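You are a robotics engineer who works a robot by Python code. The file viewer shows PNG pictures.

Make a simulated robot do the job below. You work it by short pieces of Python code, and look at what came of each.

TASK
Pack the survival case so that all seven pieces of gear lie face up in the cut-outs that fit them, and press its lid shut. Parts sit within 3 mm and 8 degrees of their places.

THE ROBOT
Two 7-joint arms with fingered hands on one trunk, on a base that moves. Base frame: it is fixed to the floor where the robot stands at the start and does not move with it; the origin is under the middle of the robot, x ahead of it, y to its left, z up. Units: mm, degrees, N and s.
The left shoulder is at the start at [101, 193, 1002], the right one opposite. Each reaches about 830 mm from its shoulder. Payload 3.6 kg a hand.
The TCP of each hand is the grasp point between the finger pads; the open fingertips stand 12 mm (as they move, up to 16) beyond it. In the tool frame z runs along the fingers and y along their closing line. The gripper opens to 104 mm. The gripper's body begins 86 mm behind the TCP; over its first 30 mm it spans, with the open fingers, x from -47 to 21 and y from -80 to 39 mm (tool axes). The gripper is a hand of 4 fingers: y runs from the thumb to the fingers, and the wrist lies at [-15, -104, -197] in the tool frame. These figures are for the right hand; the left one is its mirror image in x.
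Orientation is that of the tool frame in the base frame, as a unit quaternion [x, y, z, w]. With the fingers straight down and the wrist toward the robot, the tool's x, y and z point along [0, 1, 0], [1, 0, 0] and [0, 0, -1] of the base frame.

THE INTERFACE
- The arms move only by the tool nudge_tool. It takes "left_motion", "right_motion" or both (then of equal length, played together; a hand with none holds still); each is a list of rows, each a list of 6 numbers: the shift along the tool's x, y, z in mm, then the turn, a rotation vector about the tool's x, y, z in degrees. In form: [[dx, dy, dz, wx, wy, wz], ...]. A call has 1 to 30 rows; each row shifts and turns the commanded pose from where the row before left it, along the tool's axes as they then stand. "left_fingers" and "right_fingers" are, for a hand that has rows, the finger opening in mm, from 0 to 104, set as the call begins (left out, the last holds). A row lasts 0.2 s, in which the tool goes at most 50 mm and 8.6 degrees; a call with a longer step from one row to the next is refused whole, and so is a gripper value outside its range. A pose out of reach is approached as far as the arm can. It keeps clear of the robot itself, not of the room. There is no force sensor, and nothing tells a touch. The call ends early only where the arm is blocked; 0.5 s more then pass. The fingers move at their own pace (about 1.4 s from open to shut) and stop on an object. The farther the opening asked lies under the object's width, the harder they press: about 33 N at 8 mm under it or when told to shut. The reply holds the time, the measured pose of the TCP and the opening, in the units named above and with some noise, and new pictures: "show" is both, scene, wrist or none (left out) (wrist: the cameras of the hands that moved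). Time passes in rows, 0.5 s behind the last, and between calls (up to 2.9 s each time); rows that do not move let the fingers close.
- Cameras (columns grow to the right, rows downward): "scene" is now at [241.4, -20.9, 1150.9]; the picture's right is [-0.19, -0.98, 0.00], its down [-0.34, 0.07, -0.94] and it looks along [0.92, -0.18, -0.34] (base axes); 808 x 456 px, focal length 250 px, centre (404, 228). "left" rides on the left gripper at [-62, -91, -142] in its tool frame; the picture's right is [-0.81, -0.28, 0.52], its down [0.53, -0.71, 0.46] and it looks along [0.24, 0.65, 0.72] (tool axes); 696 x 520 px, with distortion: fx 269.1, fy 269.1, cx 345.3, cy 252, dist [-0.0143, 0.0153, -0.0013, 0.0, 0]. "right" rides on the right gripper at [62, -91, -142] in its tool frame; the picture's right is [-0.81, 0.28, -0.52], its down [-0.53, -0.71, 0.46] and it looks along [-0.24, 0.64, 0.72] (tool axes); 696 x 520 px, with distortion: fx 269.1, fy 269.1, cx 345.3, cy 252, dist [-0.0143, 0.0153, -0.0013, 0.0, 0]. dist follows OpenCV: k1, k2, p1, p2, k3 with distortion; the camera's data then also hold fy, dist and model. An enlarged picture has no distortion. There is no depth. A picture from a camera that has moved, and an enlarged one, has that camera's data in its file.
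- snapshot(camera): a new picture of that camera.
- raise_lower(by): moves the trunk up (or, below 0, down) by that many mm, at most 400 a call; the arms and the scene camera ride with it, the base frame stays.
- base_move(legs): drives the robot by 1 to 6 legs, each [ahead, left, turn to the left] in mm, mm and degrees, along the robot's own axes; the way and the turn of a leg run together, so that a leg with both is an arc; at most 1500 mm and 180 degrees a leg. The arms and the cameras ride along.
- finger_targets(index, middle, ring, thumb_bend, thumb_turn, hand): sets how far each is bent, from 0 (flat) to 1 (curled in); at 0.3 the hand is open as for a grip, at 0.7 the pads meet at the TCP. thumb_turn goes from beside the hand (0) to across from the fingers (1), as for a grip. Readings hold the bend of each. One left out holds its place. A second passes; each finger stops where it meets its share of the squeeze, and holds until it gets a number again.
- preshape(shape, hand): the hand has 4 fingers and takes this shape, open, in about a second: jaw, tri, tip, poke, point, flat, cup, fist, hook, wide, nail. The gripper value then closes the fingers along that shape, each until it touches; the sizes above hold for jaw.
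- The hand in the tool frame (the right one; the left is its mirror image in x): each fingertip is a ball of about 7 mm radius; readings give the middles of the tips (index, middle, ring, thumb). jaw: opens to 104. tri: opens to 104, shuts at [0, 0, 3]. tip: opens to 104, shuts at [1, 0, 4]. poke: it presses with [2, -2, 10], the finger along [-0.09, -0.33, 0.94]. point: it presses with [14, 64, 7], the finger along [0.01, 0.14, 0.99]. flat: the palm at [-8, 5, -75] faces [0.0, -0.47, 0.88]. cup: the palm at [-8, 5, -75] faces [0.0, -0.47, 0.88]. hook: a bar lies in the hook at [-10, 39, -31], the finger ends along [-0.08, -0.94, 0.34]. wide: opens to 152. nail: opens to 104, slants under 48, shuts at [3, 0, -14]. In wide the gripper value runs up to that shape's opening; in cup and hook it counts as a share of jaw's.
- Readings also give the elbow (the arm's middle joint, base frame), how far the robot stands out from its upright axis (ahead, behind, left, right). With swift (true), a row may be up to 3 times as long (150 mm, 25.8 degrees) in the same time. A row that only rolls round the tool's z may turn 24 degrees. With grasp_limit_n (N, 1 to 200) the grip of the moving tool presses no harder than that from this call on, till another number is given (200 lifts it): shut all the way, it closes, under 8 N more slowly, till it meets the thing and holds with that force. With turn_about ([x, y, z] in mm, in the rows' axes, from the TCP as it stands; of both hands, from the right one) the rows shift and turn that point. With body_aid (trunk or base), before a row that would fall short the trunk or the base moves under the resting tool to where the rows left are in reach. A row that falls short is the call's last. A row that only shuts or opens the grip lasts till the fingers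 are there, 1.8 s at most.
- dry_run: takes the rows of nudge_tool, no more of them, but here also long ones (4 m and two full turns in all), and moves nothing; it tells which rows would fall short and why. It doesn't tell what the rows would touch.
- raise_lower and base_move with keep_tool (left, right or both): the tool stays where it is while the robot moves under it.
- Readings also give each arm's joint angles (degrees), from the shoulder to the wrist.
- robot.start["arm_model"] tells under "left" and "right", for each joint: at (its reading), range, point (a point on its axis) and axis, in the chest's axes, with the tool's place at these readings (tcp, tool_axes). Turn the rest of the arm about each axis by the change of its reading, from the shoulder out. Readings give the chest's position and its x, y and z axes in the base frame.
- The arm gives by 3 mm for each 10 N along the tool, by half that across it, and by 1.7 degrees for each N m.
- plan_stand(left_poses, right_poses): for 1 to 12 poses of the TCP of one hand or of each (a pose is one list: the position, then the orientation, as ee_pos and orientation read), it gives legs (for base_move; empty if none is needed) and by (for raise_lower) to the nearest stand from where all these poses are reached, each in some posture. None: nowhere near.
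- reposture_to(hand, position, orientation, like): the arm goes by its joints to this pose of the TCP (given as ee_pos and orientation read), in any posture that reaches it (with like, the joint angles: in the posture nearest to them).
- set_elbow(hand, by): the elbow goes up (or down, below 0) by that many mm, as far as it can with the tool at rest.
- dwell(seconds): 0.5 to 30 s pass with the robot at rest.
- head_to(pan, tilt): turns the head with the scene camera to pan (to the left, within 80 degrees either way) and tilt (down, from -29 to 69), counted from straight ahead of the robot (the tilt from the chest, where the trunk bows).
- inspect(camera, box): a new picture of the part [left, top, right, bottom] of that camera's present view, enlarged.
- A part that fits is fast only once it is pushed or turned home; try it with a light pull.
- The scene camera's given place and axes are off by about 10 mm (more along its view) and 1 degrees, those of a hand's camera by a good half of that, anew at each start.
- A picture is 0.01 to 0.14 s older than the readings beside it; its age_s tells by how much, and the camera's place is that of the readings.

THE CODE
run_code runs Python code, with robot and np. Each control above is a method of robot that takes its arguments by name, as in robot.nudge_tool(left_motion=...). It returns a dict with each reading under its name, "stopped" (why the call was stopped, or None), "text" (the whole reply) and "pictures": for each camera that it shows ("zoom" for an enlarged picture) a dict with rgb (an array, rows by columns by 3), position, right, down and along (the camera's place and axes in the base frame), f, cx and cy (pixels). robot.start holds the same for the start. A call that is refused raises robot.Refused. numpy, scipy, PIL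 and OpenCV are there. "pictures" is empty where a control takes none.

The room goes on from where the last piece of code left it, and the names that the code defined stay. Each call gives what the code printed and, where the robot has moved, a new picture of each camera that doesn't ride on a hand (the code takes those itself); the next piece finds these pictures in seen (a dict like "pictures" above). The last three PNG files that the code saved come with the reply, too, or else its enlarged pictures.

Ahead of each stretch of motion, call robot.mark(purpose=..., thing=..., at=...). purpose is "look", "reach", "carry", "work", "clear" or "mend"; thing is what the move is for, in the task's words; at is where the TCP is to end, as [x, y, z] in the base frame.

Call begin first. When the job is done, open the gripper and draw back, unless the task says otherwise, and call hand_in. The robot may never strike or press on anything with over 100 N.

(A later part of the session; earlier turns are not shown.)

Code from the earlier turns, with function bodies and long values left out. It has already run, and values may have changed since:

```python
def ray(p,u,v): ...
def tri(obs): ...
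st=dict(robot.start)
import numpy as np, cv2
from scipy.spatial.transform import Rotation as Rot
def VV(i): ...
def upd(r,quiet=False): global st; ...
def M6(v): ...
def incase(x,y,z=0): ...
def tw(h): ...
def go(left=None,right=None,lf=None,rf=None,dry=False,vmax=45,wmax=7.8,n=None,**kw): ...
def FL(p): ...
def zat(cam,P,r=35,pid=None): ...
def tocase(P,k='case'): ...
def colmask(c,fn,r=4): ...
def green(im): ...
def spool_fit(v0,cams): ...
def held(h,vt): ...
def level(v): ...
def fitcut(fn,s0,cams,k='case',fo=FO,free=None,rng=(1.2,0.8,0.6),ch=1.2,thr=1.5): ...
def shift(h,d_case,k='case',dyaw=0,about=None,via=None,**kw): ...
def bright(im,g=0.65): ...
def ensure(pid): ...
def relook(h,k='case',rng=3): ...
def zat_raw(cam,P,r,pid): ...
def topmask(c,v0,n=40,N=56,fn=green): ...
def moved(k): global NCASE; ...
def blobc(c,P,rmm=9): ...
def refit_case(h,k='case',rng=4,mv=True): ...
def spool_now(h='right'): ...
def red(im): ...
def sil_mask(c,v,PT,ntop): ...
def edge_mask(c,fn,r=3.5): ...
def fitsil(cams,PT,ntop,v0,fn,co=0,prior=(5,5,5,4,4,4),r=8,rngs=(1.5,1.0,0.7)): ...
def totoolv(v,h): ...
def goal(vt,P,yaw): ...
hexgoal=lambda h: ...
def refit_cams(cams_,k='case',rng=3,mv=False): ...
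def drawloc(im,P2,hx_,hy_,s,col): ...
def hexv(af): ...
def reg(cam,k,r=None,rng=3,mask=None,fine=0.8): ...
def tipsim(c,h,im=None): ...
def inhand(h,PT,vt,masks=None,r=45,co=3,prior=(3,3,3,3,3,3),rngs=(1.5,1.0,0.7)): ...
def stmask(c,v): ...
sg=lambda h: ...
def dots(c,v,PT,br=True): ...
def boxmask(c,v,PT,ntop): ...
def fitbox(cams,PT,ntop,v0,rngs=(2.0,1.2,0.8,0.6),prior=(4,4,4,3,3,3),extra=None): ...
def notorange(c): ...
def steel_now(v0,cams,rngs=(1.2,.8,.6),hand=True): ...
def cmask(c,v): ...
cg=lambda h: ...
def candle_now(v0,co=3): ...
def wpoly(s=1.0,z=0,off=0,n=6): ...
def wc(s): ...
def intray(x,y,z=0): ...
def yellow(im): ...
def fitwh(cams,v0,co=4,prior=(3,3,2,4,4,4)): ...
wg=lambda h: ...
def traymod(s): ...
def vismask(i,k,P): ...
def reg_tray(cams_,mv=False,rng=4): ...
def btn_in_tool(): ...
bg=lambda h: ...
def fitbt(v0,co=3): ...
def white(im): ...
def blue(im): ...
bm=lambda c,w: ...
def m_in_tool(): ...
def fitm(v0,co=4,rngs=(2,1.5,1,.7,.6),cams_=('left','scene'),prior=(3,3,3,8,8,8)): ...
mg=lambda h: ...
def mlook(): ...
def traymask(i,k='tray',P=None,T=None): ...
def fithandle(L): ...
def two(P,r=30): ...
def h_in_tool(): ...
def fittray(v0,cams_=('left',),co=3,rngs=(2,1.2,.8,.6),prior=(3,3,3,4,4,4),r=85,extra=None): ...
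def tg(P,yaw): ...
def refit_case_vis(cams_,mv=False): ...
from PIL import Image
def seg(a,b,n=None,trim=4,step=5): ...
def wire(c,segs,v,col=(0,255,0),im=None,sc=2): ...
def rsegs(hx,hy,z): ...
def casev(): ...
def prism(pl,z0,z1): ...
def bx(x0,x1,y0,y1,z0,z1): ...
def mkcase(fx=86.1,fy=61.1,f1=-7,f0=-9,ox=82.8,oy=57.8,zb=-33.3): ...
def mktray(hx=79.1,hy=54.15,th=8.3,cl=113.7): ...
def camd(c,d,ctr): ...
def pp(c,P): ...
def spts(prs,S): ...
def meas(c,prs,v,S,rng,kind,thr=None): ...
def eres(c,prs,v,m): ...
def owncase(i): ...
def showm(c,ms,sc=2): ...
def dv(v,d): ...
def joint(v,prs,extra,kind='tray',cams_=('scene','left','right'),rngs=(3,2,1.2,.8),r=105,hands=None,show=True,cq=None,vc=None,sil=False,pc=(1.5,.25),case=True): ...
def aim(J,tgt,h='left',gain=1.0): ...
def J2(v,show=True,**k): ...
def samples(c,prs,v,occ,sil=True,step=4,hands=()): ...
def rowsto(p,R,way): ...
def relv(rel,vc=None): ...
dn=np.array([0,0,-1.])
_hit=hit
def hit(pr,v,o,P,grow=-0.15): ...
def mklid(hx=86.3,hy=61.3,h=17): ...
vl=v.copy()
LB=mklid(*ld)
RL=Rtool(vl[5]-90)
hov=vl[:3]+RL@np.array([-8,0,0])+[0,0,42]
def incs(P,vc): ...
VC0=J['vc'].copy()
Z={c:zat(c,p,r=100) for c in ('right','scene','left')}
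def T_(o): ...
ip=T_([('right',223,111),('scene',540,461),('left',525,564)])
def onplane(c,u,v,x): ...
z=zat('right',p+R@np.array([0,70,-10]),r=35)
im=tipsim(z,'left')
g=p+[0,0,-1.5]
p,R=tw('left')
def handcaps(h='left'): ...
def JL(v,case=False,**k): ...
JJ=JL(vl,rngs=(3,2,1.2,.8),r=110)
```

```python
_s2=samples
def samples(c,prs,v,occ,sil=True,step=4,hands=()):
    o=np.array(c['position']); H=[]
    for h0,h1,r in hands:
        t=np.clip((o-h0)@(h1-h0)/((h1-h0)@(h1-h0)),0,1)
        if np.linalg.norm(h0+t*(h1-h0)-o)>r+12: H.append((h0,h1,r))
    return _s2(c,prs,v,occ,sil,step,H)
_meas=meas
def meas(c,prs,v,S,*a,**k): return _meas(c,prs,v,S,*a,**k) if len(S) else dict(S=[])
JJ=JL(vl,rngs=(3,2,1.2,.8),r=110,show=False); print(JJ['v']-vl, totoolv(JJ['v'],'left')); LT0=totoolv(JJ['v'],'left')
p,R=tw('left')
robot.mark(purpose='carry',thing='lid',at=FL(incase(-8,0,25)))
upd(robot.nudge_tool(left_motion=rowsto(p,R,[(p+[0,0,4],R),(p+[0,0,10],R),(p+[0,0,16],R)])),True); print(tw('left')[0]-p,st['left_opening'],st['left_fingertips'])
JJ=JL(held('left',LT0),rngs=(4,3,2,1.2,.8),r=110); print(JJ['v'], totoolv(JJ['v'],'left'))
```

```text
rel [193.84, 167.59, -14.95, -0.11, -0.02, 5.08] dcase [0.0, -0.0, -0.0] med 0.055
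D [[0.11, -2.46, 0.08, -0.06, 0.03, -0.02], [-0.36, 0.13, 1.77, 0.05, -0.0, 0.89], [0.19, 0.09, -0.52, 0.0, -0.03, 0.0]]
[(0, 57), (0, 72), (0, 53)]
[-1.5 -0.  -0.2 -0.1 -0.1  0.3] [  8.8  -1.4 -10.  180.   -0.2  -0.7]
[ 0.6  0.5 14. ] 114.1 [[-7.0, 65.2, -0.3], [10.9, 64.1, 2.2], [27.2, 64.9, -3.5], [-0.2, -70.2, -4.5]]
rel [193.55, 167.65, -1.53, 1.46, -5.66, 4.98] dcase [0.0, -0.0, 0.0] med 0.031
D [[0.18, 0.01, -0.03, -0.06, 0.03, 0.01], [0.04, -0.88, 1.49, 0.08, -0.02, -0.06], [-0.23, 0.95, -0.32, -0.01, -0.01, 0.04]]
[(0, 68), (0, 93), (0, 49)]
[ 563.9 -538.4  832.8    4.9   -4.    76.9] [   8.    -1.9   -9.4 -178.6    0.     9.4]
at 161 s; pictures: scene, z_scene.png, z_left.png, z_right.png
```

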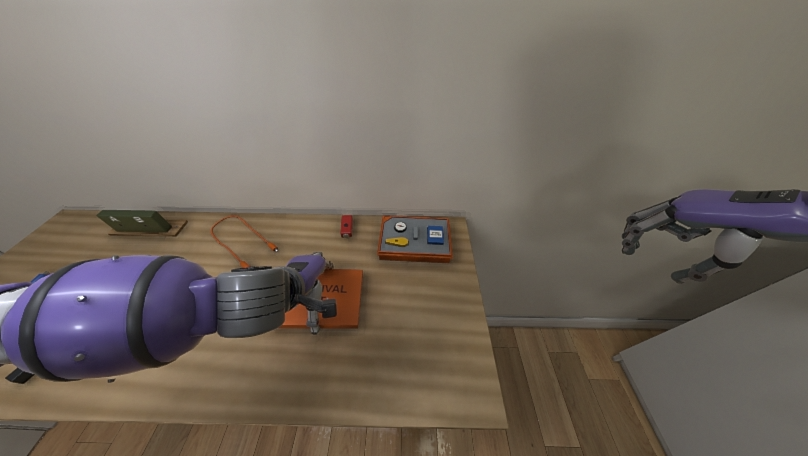

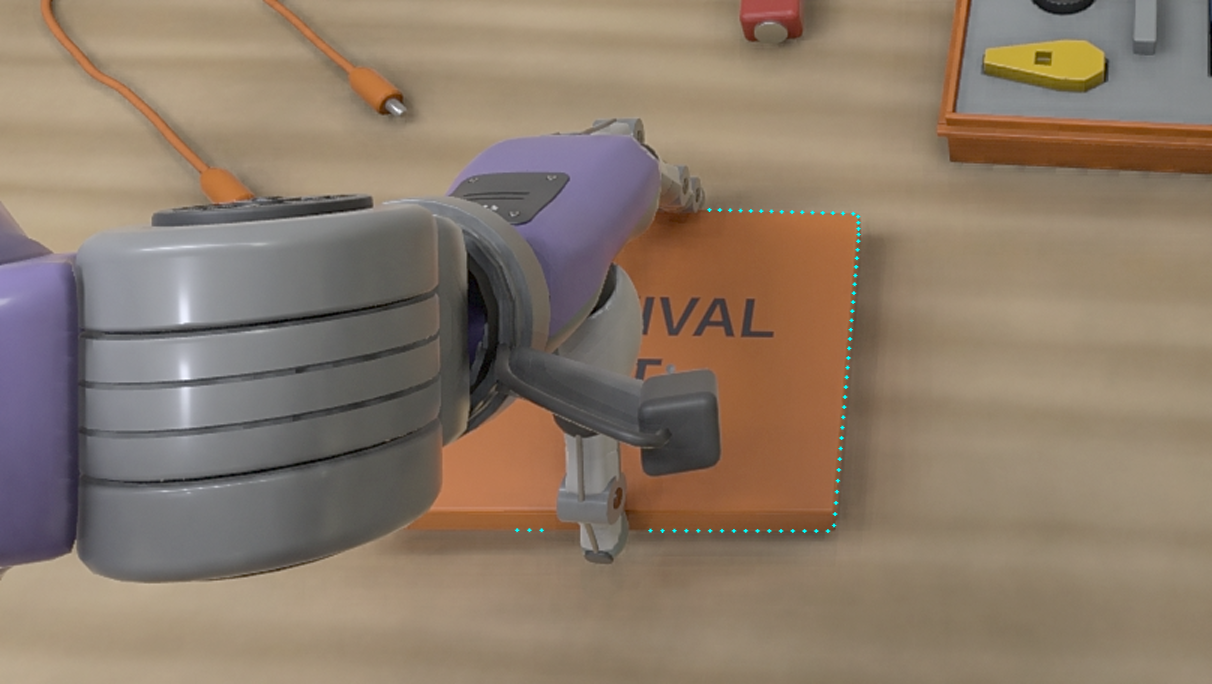

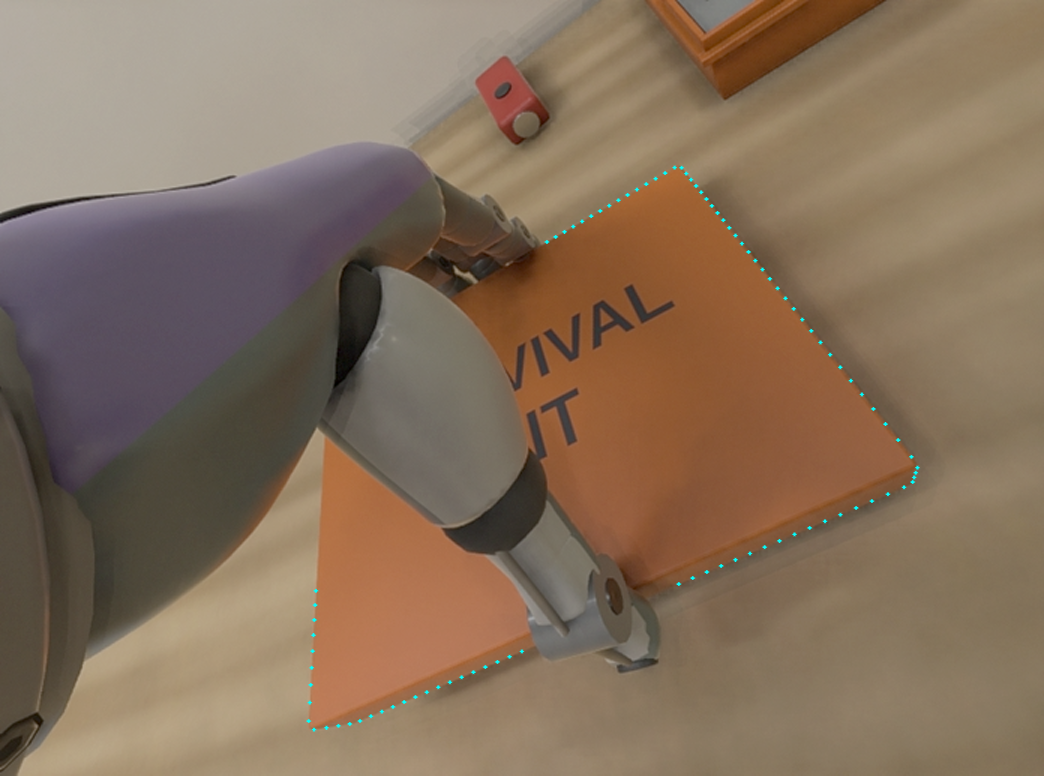

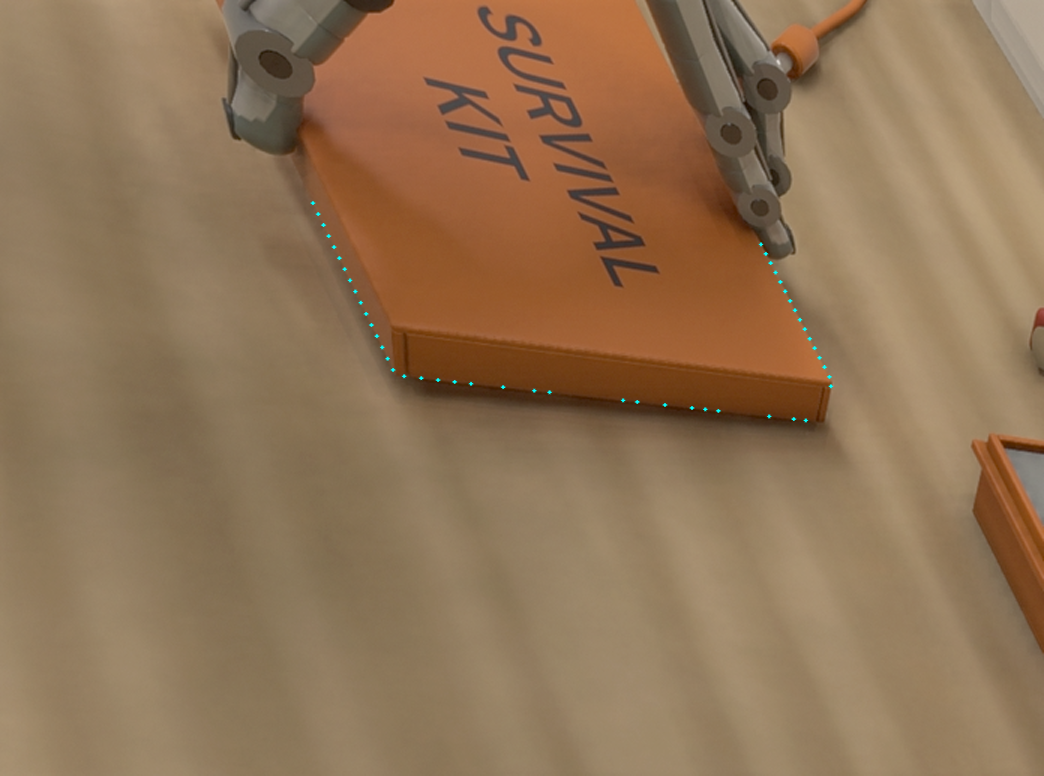

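```python
for k in range(2):
    upd(robot.dwell(seconds=0.5),True); print(st['time_s'],st['left_opening'],st['left_fingertips'])
    JJ=JL(JJ['v'],rngs=(3,2,1.2,.8),r=110,show=False); print(totoolv(JJ['v'],'left'))
```

```text
161.7 114.1 [[-7.0, 65.2, -0.3], [10.9, 64.1, 2.2], [27.2, 64.9, -3.5], [-0.2, -70.2, -4.5]]
rel [193.77, 167.71, -1.49, 1.59, -5.73, 5.04] dcase [-0.0, 0.0, 0.0] med 0.039
D [[0.22, 0.03, -0.01, -0.08, 0.03, 0.0], [-0.06, -0.71, 1.66, 0.13, -0.03, -0.03], [-0.15, 1.15, -0.33, -0.01, 0.0, 0.03]]
[(0, 68), (0, 92), (0, 50)]
[   8.1   -2.    -9.6 -178.6    0.1    9.5]
162.2 114.1 [[-7.0, 65.2, -0.3], [10.9, 64.1, 2.2], [27.2, 64.9, -3.5], [-0.2, -70.2, -4.5]]
rel [193.67, 167.72, -0.87, 1.56, -5.7, 5.01] dcase [-0.0, -0.0, -0.0] med 0.032
D [[0.01, -0.02, 0.02, -0.06, 0.02, -0.02], [0.3, -1.23, 0.4, 0.07, -0.02, -0.0], [-0.32, 1.09, -0.46, -0.0, 0.0, 0.02]]
[(0, 68), (0, 92), (0, 41)]
[   7.7   -1.6   -8.3 -178.5    0.1    9.3]
at 162 s; pictures: scene, 1496_zoom.png, 1498_zoom.png, 1500_zoom.png
```

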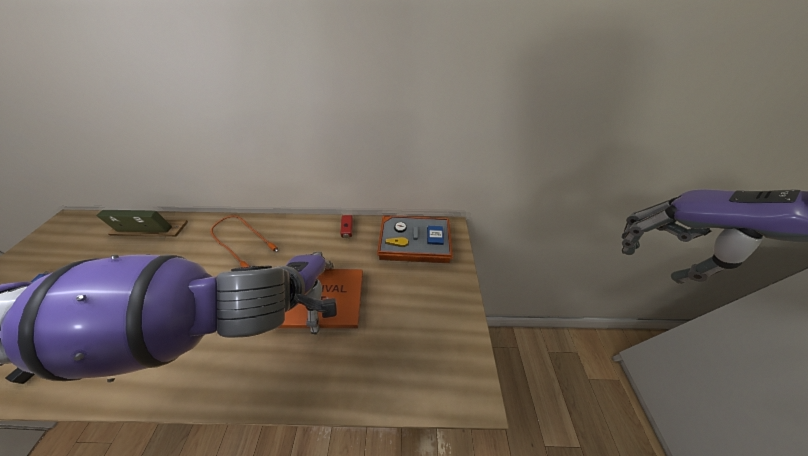

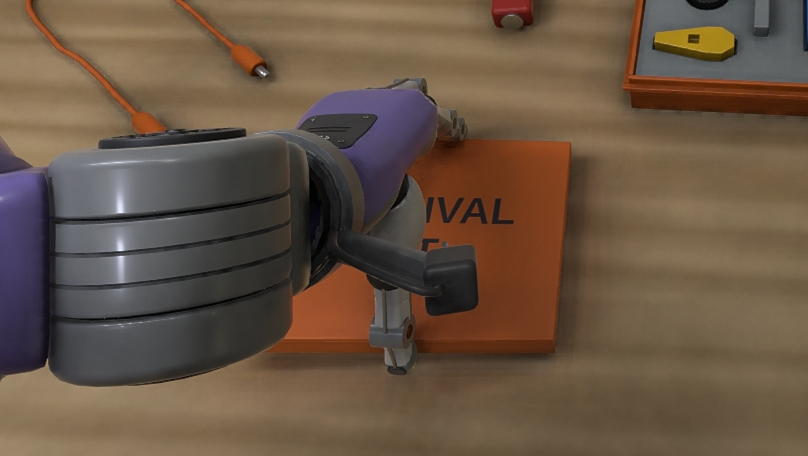

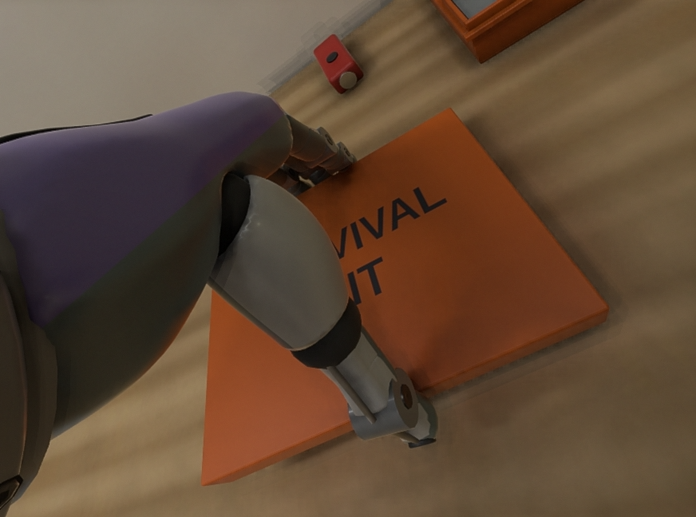

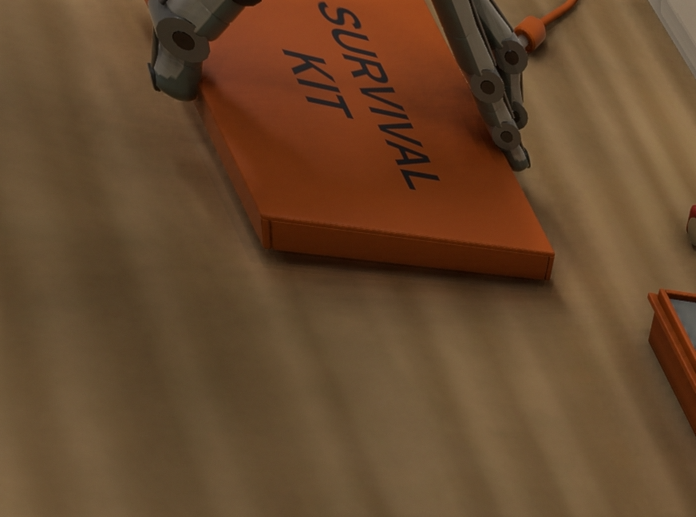

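```python
LT=totoolv(JJ['v'],'left'); LT[:3]=[8,-1.9,-9.3]
def lgoal(rel,vc=None):
    vg=relv(rel,VC0 if vc is None else vc); Rg=M6(vg)@M6(LT).T; return vg[:3]-Rg@LT[:3],Rg
p,R=tw('left')
gA,RA=lgoal([0,0,30,0,0,0]); gB,_=lgoal([0,0,42,0,0,0])
Rm=Rot.from_rotvec(0.6*Rot.from_matrix(RA@R.T).as_rotvec()).as_matrix()@R
g0=p+(gB-p)*0.12; g0[2]=gB[2]-4
gC=gB+(p-gB)*0.1; gC[2]=gB[2]
way=[(g0,Rm),(gC,RA),(gA,RA)]
print(p,g0,gC,gA); ok=go(left=way,dry=True,vmax=28)
if ok:
    robot.mark(purpose='carry',thing='lid',at=FL(gA))
    go(left=way,vmax=28)
    JJ=JL(held('left',LT),case=True,vc=VC0,rngs=(4,3,2,1.2,.8),r=110); print(totoolv(JJ['v'],'left'))
```

```text
[ 563.6 -546.2  825.1] [ 575.4 -574.7  863.9] [ 652.4 -760.   867.9] [ 662.3 -783.7  855.9]
12 rows: every row is in reach
left at [ 662.9 -785.3  855.6] err [ 0.7 -1.6 -0.3] [-0.07, 0.37, -0.13] open 114.5 tips [[-6.1, 66.0, 0.2], [10.9, 64.1, 2.2], [26.8, 63.7, -1.7], [-0.2, -70.2, -4.5]] 
   q [95.5, 18.4, -87.3, 89.1, 34.8, -68.5, 78.2] el [525.2, -435.4, 1081.7]
rel [-0.76, -0.48, 27.73, 0.1, 1.35, -0.16] dcase [0.21, 0.01, -0.03] med 0.032
D [[0.82, 0.04, -0.86, 0.06, 0.18, 0.06], [-0.65, -0.12, -0.07, 0.02, -0.02, -0.12], [-0.02, 0.08, -0.69, -0.06, 0.08, 0.01]]
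[(51, 57), (33, 66), (85, 100)]
[   8.8   -2.5   -7.5 -178.9   -0.     7.5]
at 165 s; pictures: scene, z_scene.png, z_left.png, z_right.png
```

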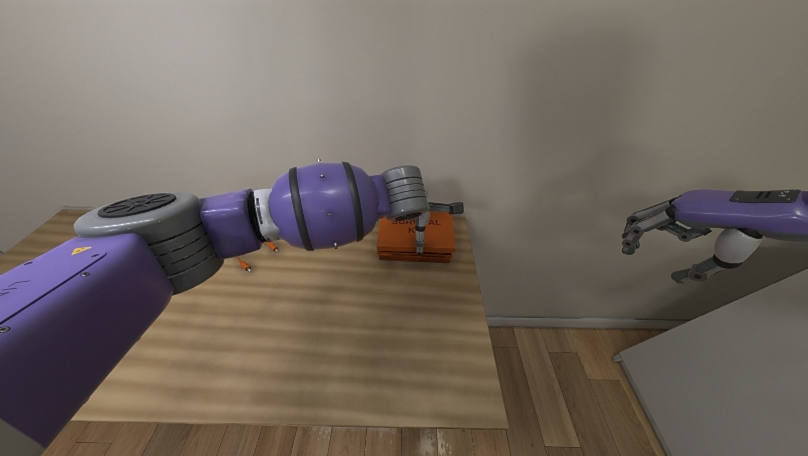

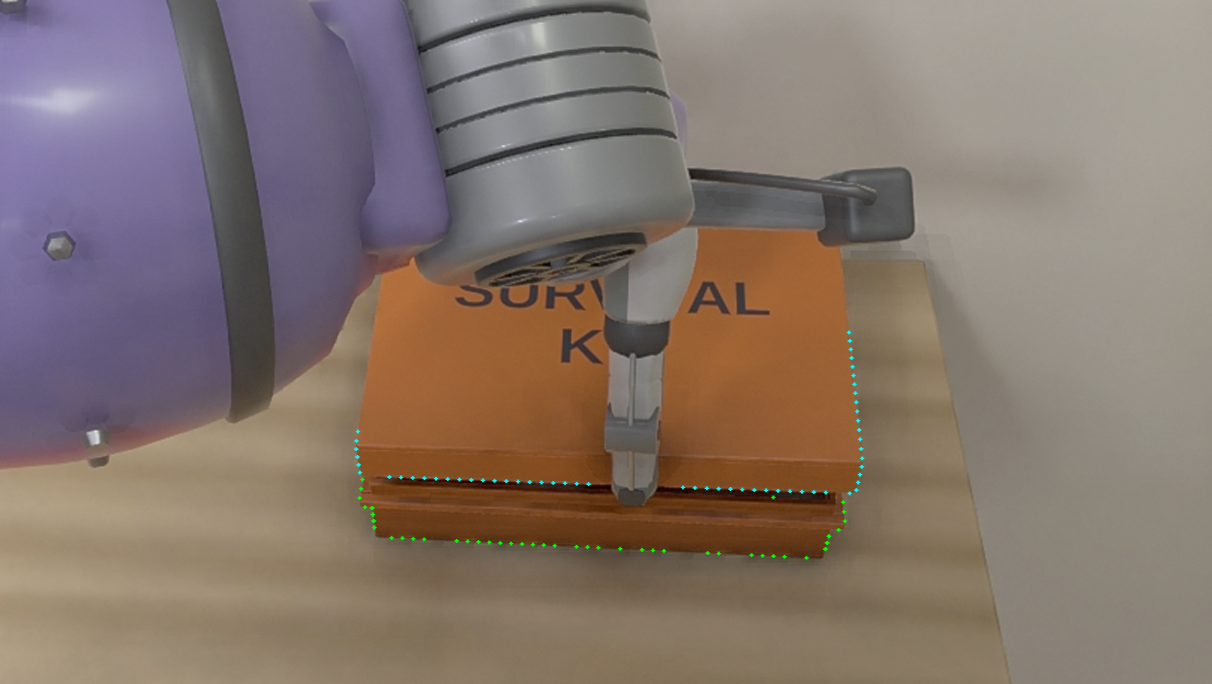

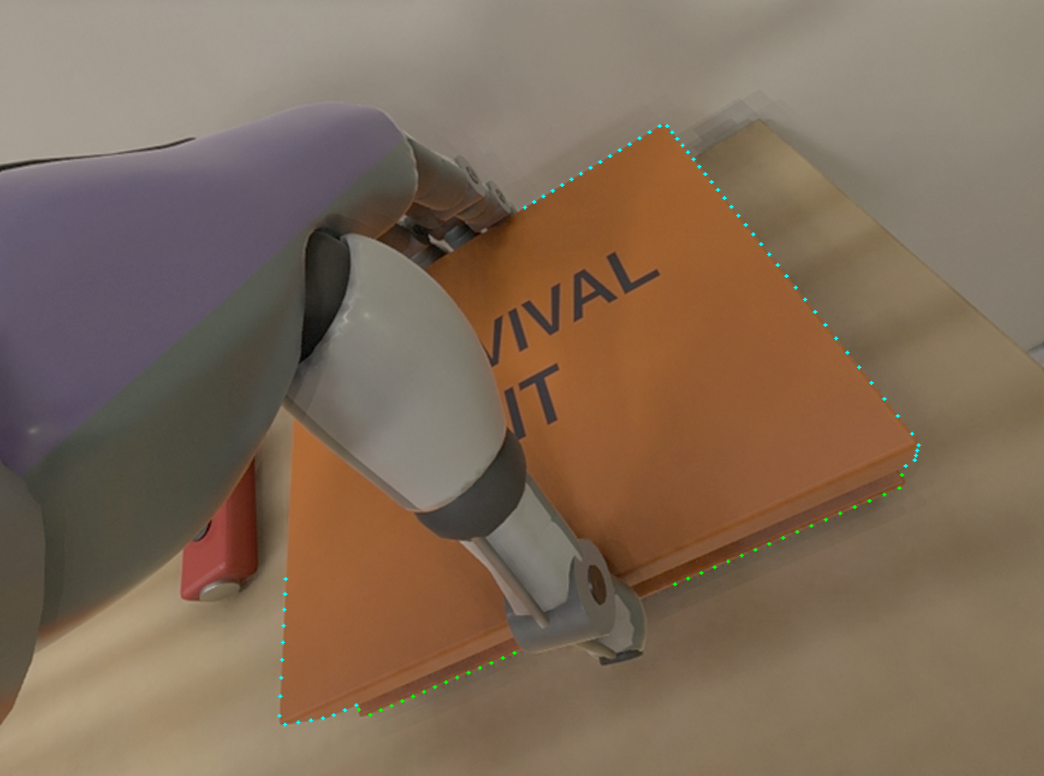

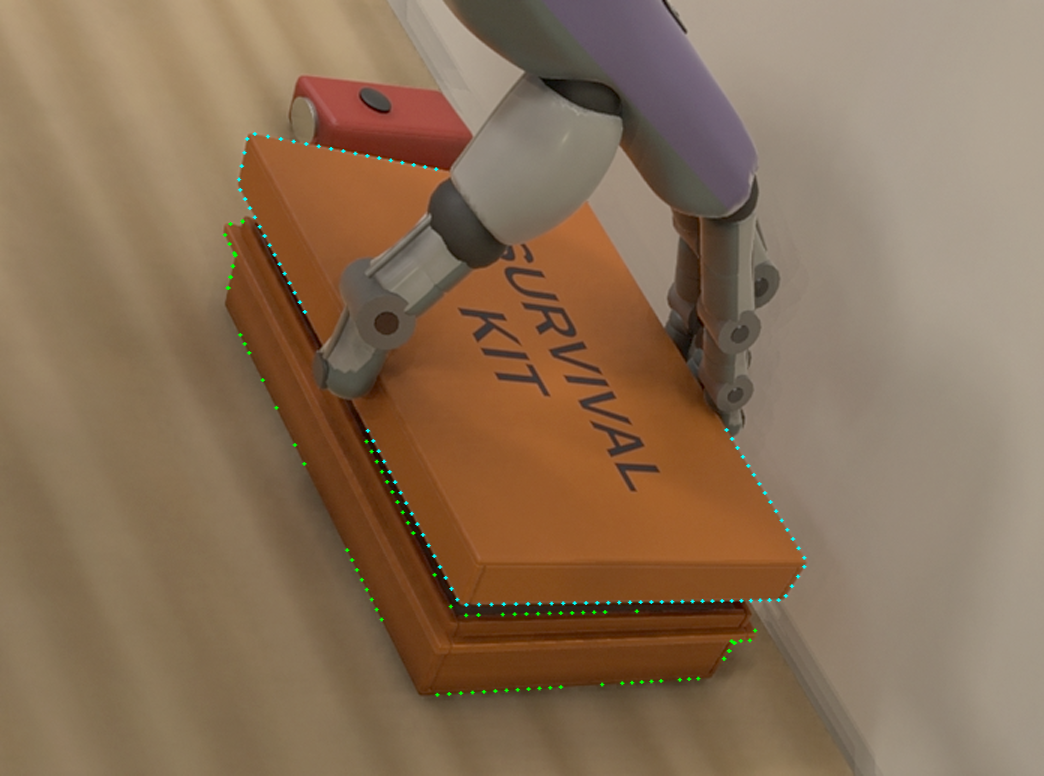

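```python
_m2=meas
def meas(c,prs,v,S,rng,kind,thr=None): return _m2(c,prs,v,S,rng,kind,thr or (3 if kind=='or' else None))
JJ=JL(JJ['v'],case=True,vc=VC0,rngs=(2,1.2,.8),r=100,show=False)
g,Rg,vg=aim(JJ,[-0.1,-0.1,20.0,0,0,0])
robot.mark(purpose='carry',thing='lid',at=FL(g))
go(left=[(g,Rg)],n=3)
JJ=JL(vg,case=True,vc=VC0,rngs=(3,2,1.2,.8),r=100); print(totoolv(JJ['v'],'left'))
```

```text
rel [-0.83, -0.4, 27.85, 0.15, 1.36, -0.17] dcase [0.33, 0.04, -0.03] med 0.039
D [[0.88, 0.07, -0.82, 0.14, 0.23, 0.08], [-0.58, -0.14, -0.02, 0.08, 0.03, -0.09], [-0.03, 0.07, -0.57, -0.05, 0.11, 0.0]]
[(98, 60), (33, 86), (158, 100)]
left at [ 662.3 -783.3  846.7] err [-0.7  1.  -0.8] [-0.15, -0.1, -0.02] open 114.3 tips [[-6.1, 66.0, 0.2], [10.9, 64.1, 2.2], [27.5, 64.5, -2.2], [-0.2, -70.2, -4.5]] 
   q [94.9, 17.8, -88.0, 88.5, 33.4, -69.0, 78.5] el [525.7, -441.6, 1076.0]
rel [-1.23, 1.58, 21.38, 0.18, 0.13, -0.01] dcase [0.85, 0.44, 0.06] med 0.078
D [[0.43, 0.72, 0.76, 2.16, -0.74, 1.7], [-0.09, -1.91, 1.41, 0.03, 2.47, -0.06], [-0.34, -0.15, 0.44, 0.03, 0.08, 0.04]]
[(76, 52), (32, 80), (101, 100)]
[   7.2   -2.7   -9.7 -178.5    0.1    7.5]
at 166 s; pictures: scene, z_scene.png, z_left.png, z_right.png
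```

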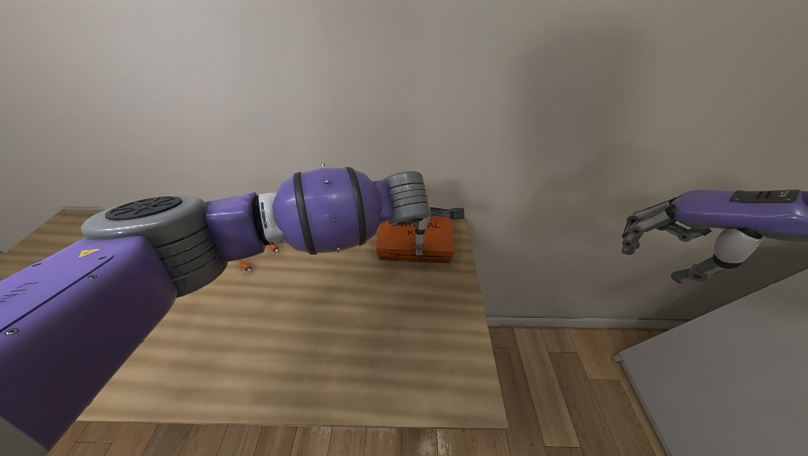

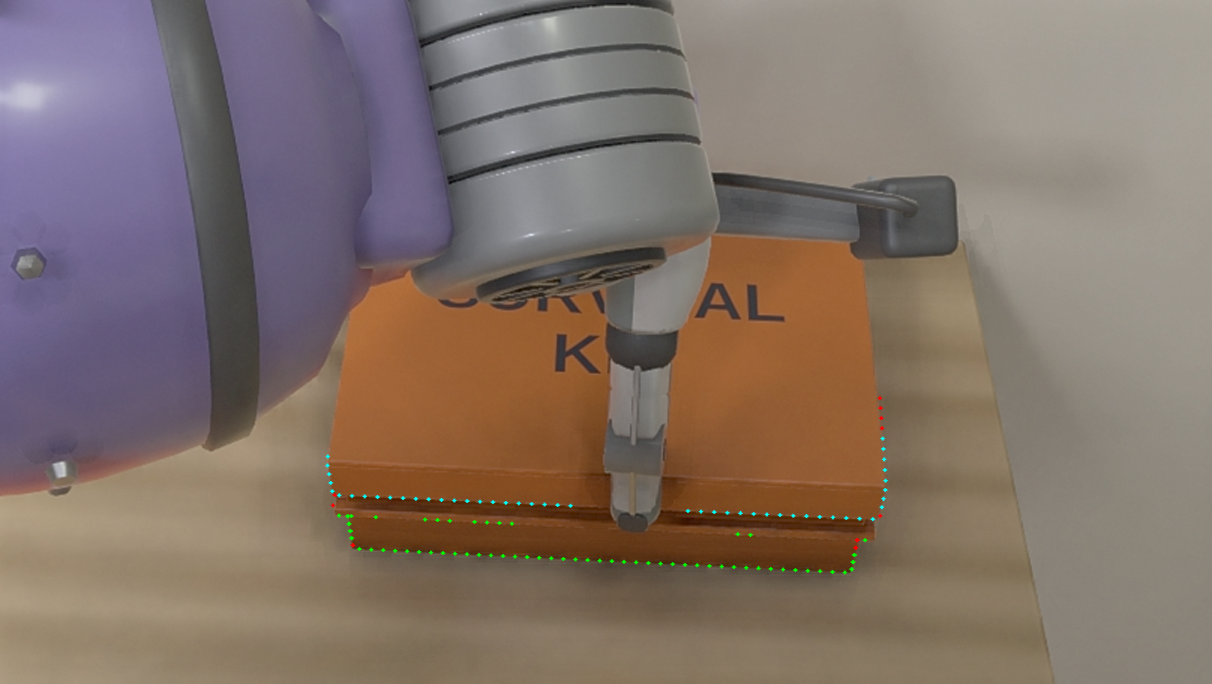

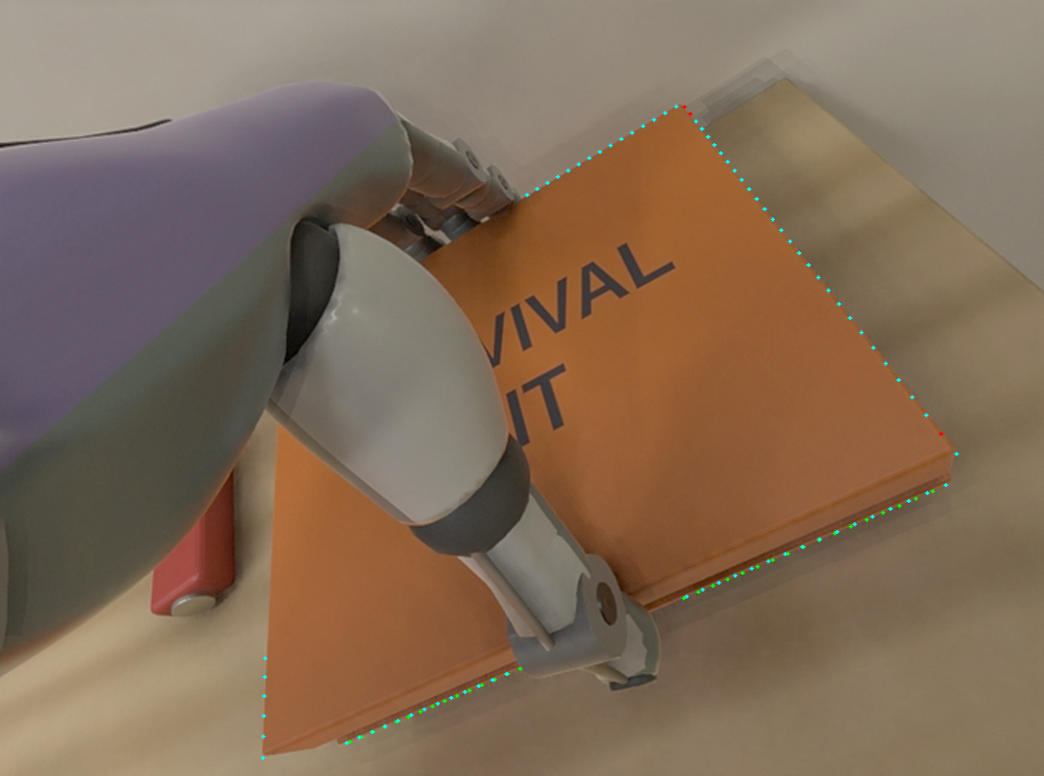

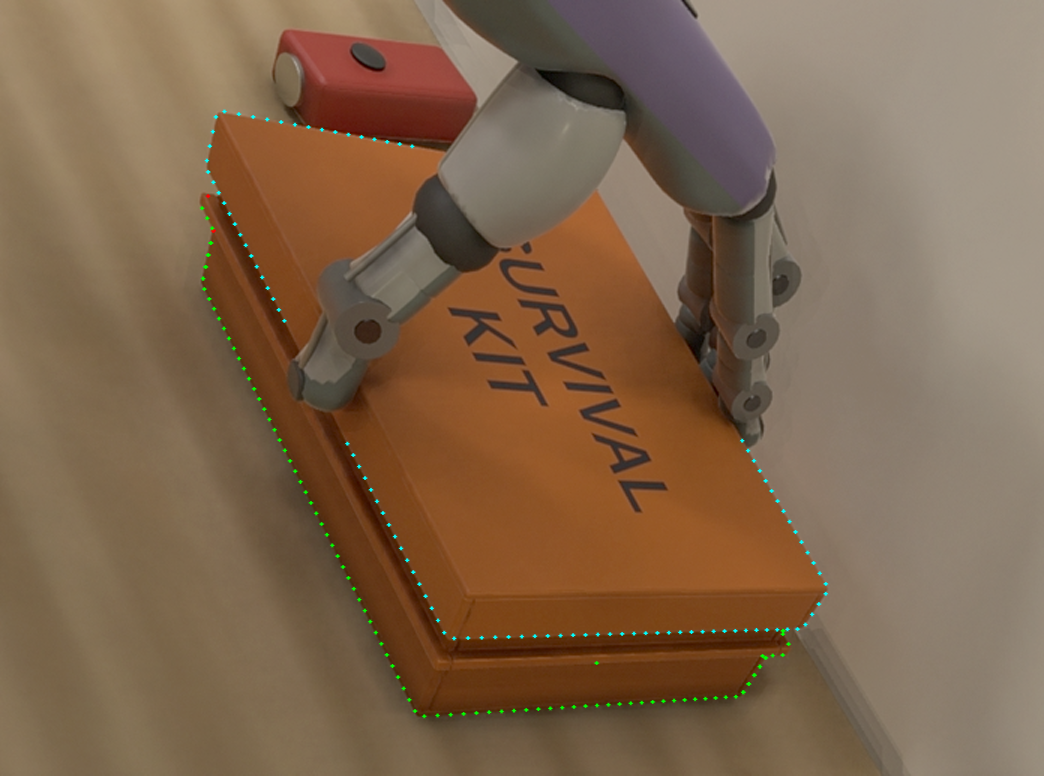

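```python
_s3=samples; PURE=[True]
def samples(c,prs,v,occ,sil=True,step=4,hands=()):
    S=_s3(c,prs,v,occ,sil,3 if PURE[0] else step,hands)
    if not PURE[0] or not S: return S
    P,T,N=spts(prs,S); R=M6(v); o=np.array(c['position']); W=P@R.T+v[:3]; d=W-o; d/=np.linalg.norm(d,axis=1)[:,None]
    n=np.cross(d,T@R.T); n/=np.linalg.norm(n,axis=1)[:,None]; n*=np.sign((n*(N@R.T)).sum(1))[:,None]; ok=np.ones(len(S),bool)
    for off in (0.6,1.6):
        Q=W+off*n; Q=Q+(Q-o)*1.0
        for q,vq in occ: ok&=~_hit(q,vq,o,Q,0.0)
    return [s for s,k in zip(S,ok) if k]
def handcaps(h='left'):
    p,R=tw(h); f=lambda *a:p+R@np.array(a,float); T=np.array(st[h+'_fingertips'])
    return [(f(*T[0]),f(-8,55,-55),11),(f(*T[1]),f(10,62,-58),11),(f(*T[2]),f(30,58,-55),11),(f(*T[3]),f(0,-35,-58),13),(f(10,35,-75),f(12,-70,-165),36),(f(0,-28,-70),f(0,-40,-110),22),(f(-62,-91,-142),f(0,-91,-170),14),(f(15,-104,-197),np.array(st[h+'_elbow']),48)]
JJ=JL(relv([0,0.5,19.5,0,0,0],VC0),case=True,vc=VC0,rngs=(2.5,1.5,1,.8),r=95,pc=(1.2,.15)); print(totoolv(JJ['v'],'left'))
```

```text
rel [0.47, 0.04, 19.47, -0.06, 0.02, 0.12] dcase [0.15, 0.21, -0.03] med 0.036
D [[0.94, 0.11, -1.09, 0.01, 0.03, 0.06], [-0.17, -0.34, 0.35, 0.1, -0.0, -0.03], [-0.12, 0.15, -0.65, -0.05, 0.02, -0.01]]
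[(84, 45), (43, 82), (128, 63)]
[   8.6   -1.8   -7.9 -178.7    0.2    7.6]
at 166 s; pictures: z_scene.png, z_left.png, z_right.png
```

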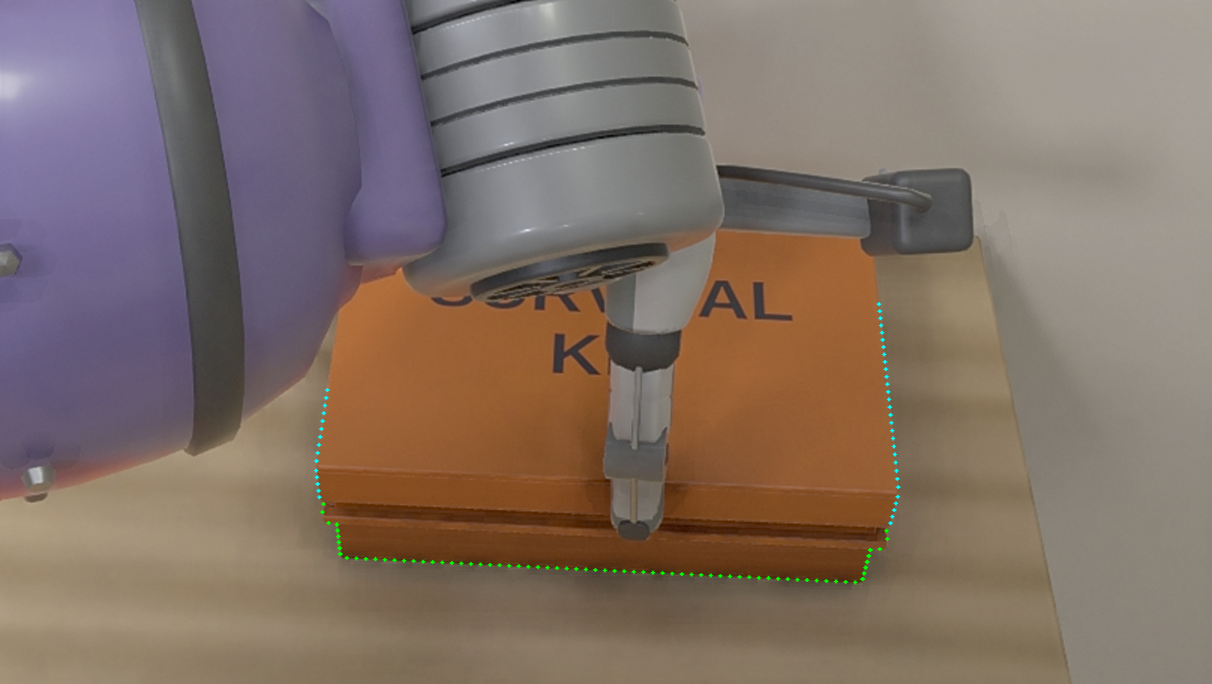

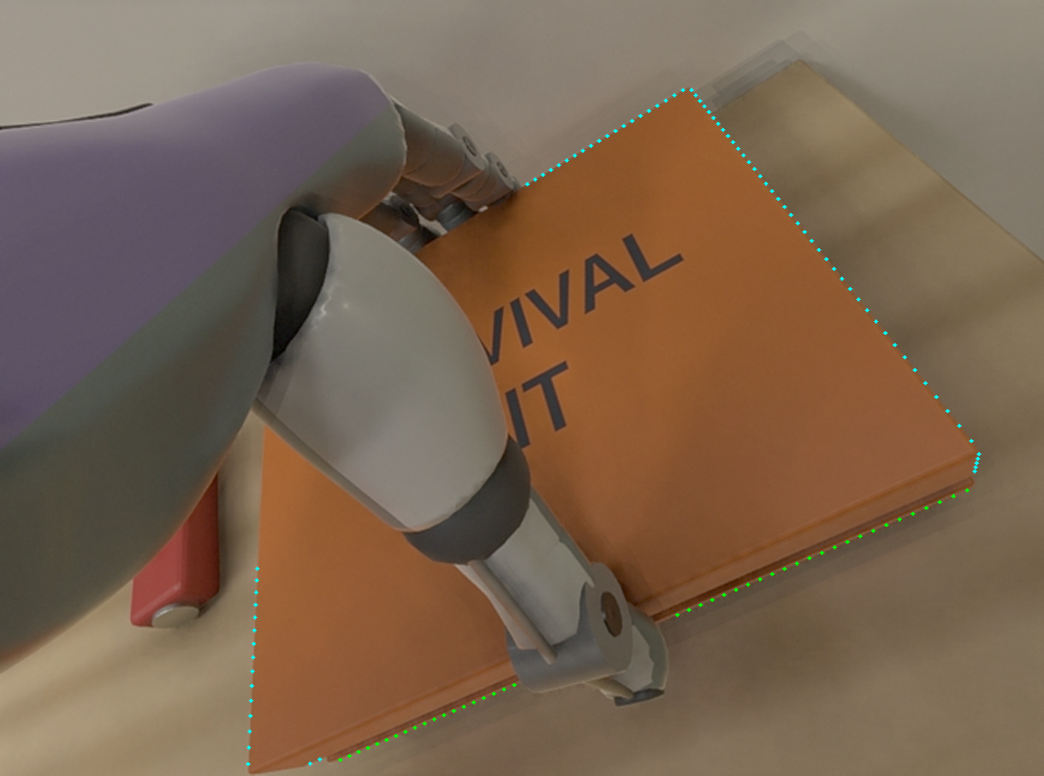

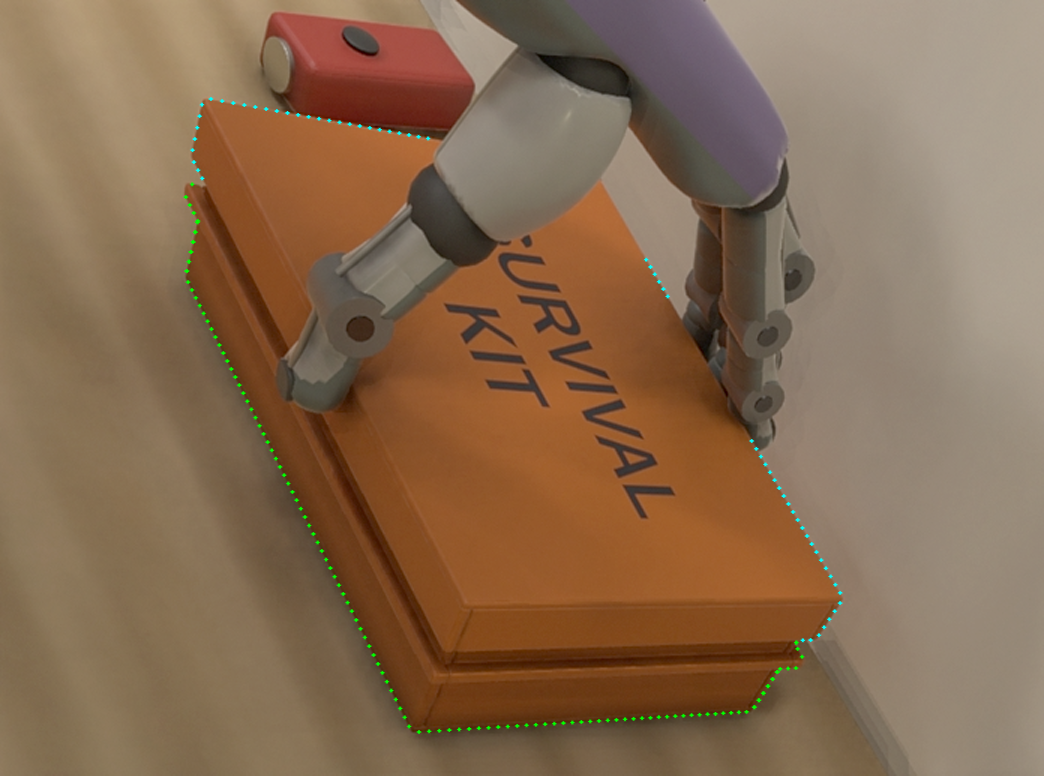

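```python
p,R=tw('left'); g,Rg,vg=aim(JJ,[0.1,0.0,19.2,0,0,0.03])
rows=rowsto(p,R,[(g,Rg),(g+1.5*dn,Rg),(g+3*dn,Rg),(g+4.7*dn,Rg)])
robot.mark(purpose='carry',thing='lid',at=FL(g+4.7*dn))
upd(robot.nudge_tool(left_motion=rows),True); print(tw('left')[0]-p,st['left_opening'],st['left_fingertips'])
JJ=JL(relv([0,0,16.3,0,0,0],VC0),case=True,vc=VC0,rngs=(2.5,1.5,1,.8),r=95,pc=(1.2,.15)); print(totoolv(JJ['v'],'left'))
```

```text
[ 0.3 -0.3 -5.3] 114.3 [[-6.1, 66.0, 0.2], [10.9, 64.1, 2.2], [27.5, 64.5, -2.2], [-0.2, -70.2, -4.5]]
rel [0.24, -0.19, 13.45, -0.1, -0.11, 0.12] dcase [0.31, 0.21, -0.05] med 0.034
D [[1.26, 0.14, -1.18, 0.02, 0.02, 0.03], [-0.18, -0.37, -0.51, 0.12, -0.13, -0.0], [-0.08, 0.13, -0.52, -0.06, 0.03, -0.02]]
[(82, 44), (82, 83), (123, 58)]
[   8.7   -1.8   -7.1 -178.7    0.2    7.8]
at 167 s; pictures: scene, z_scene.png, z_left.png, z_right.png
```

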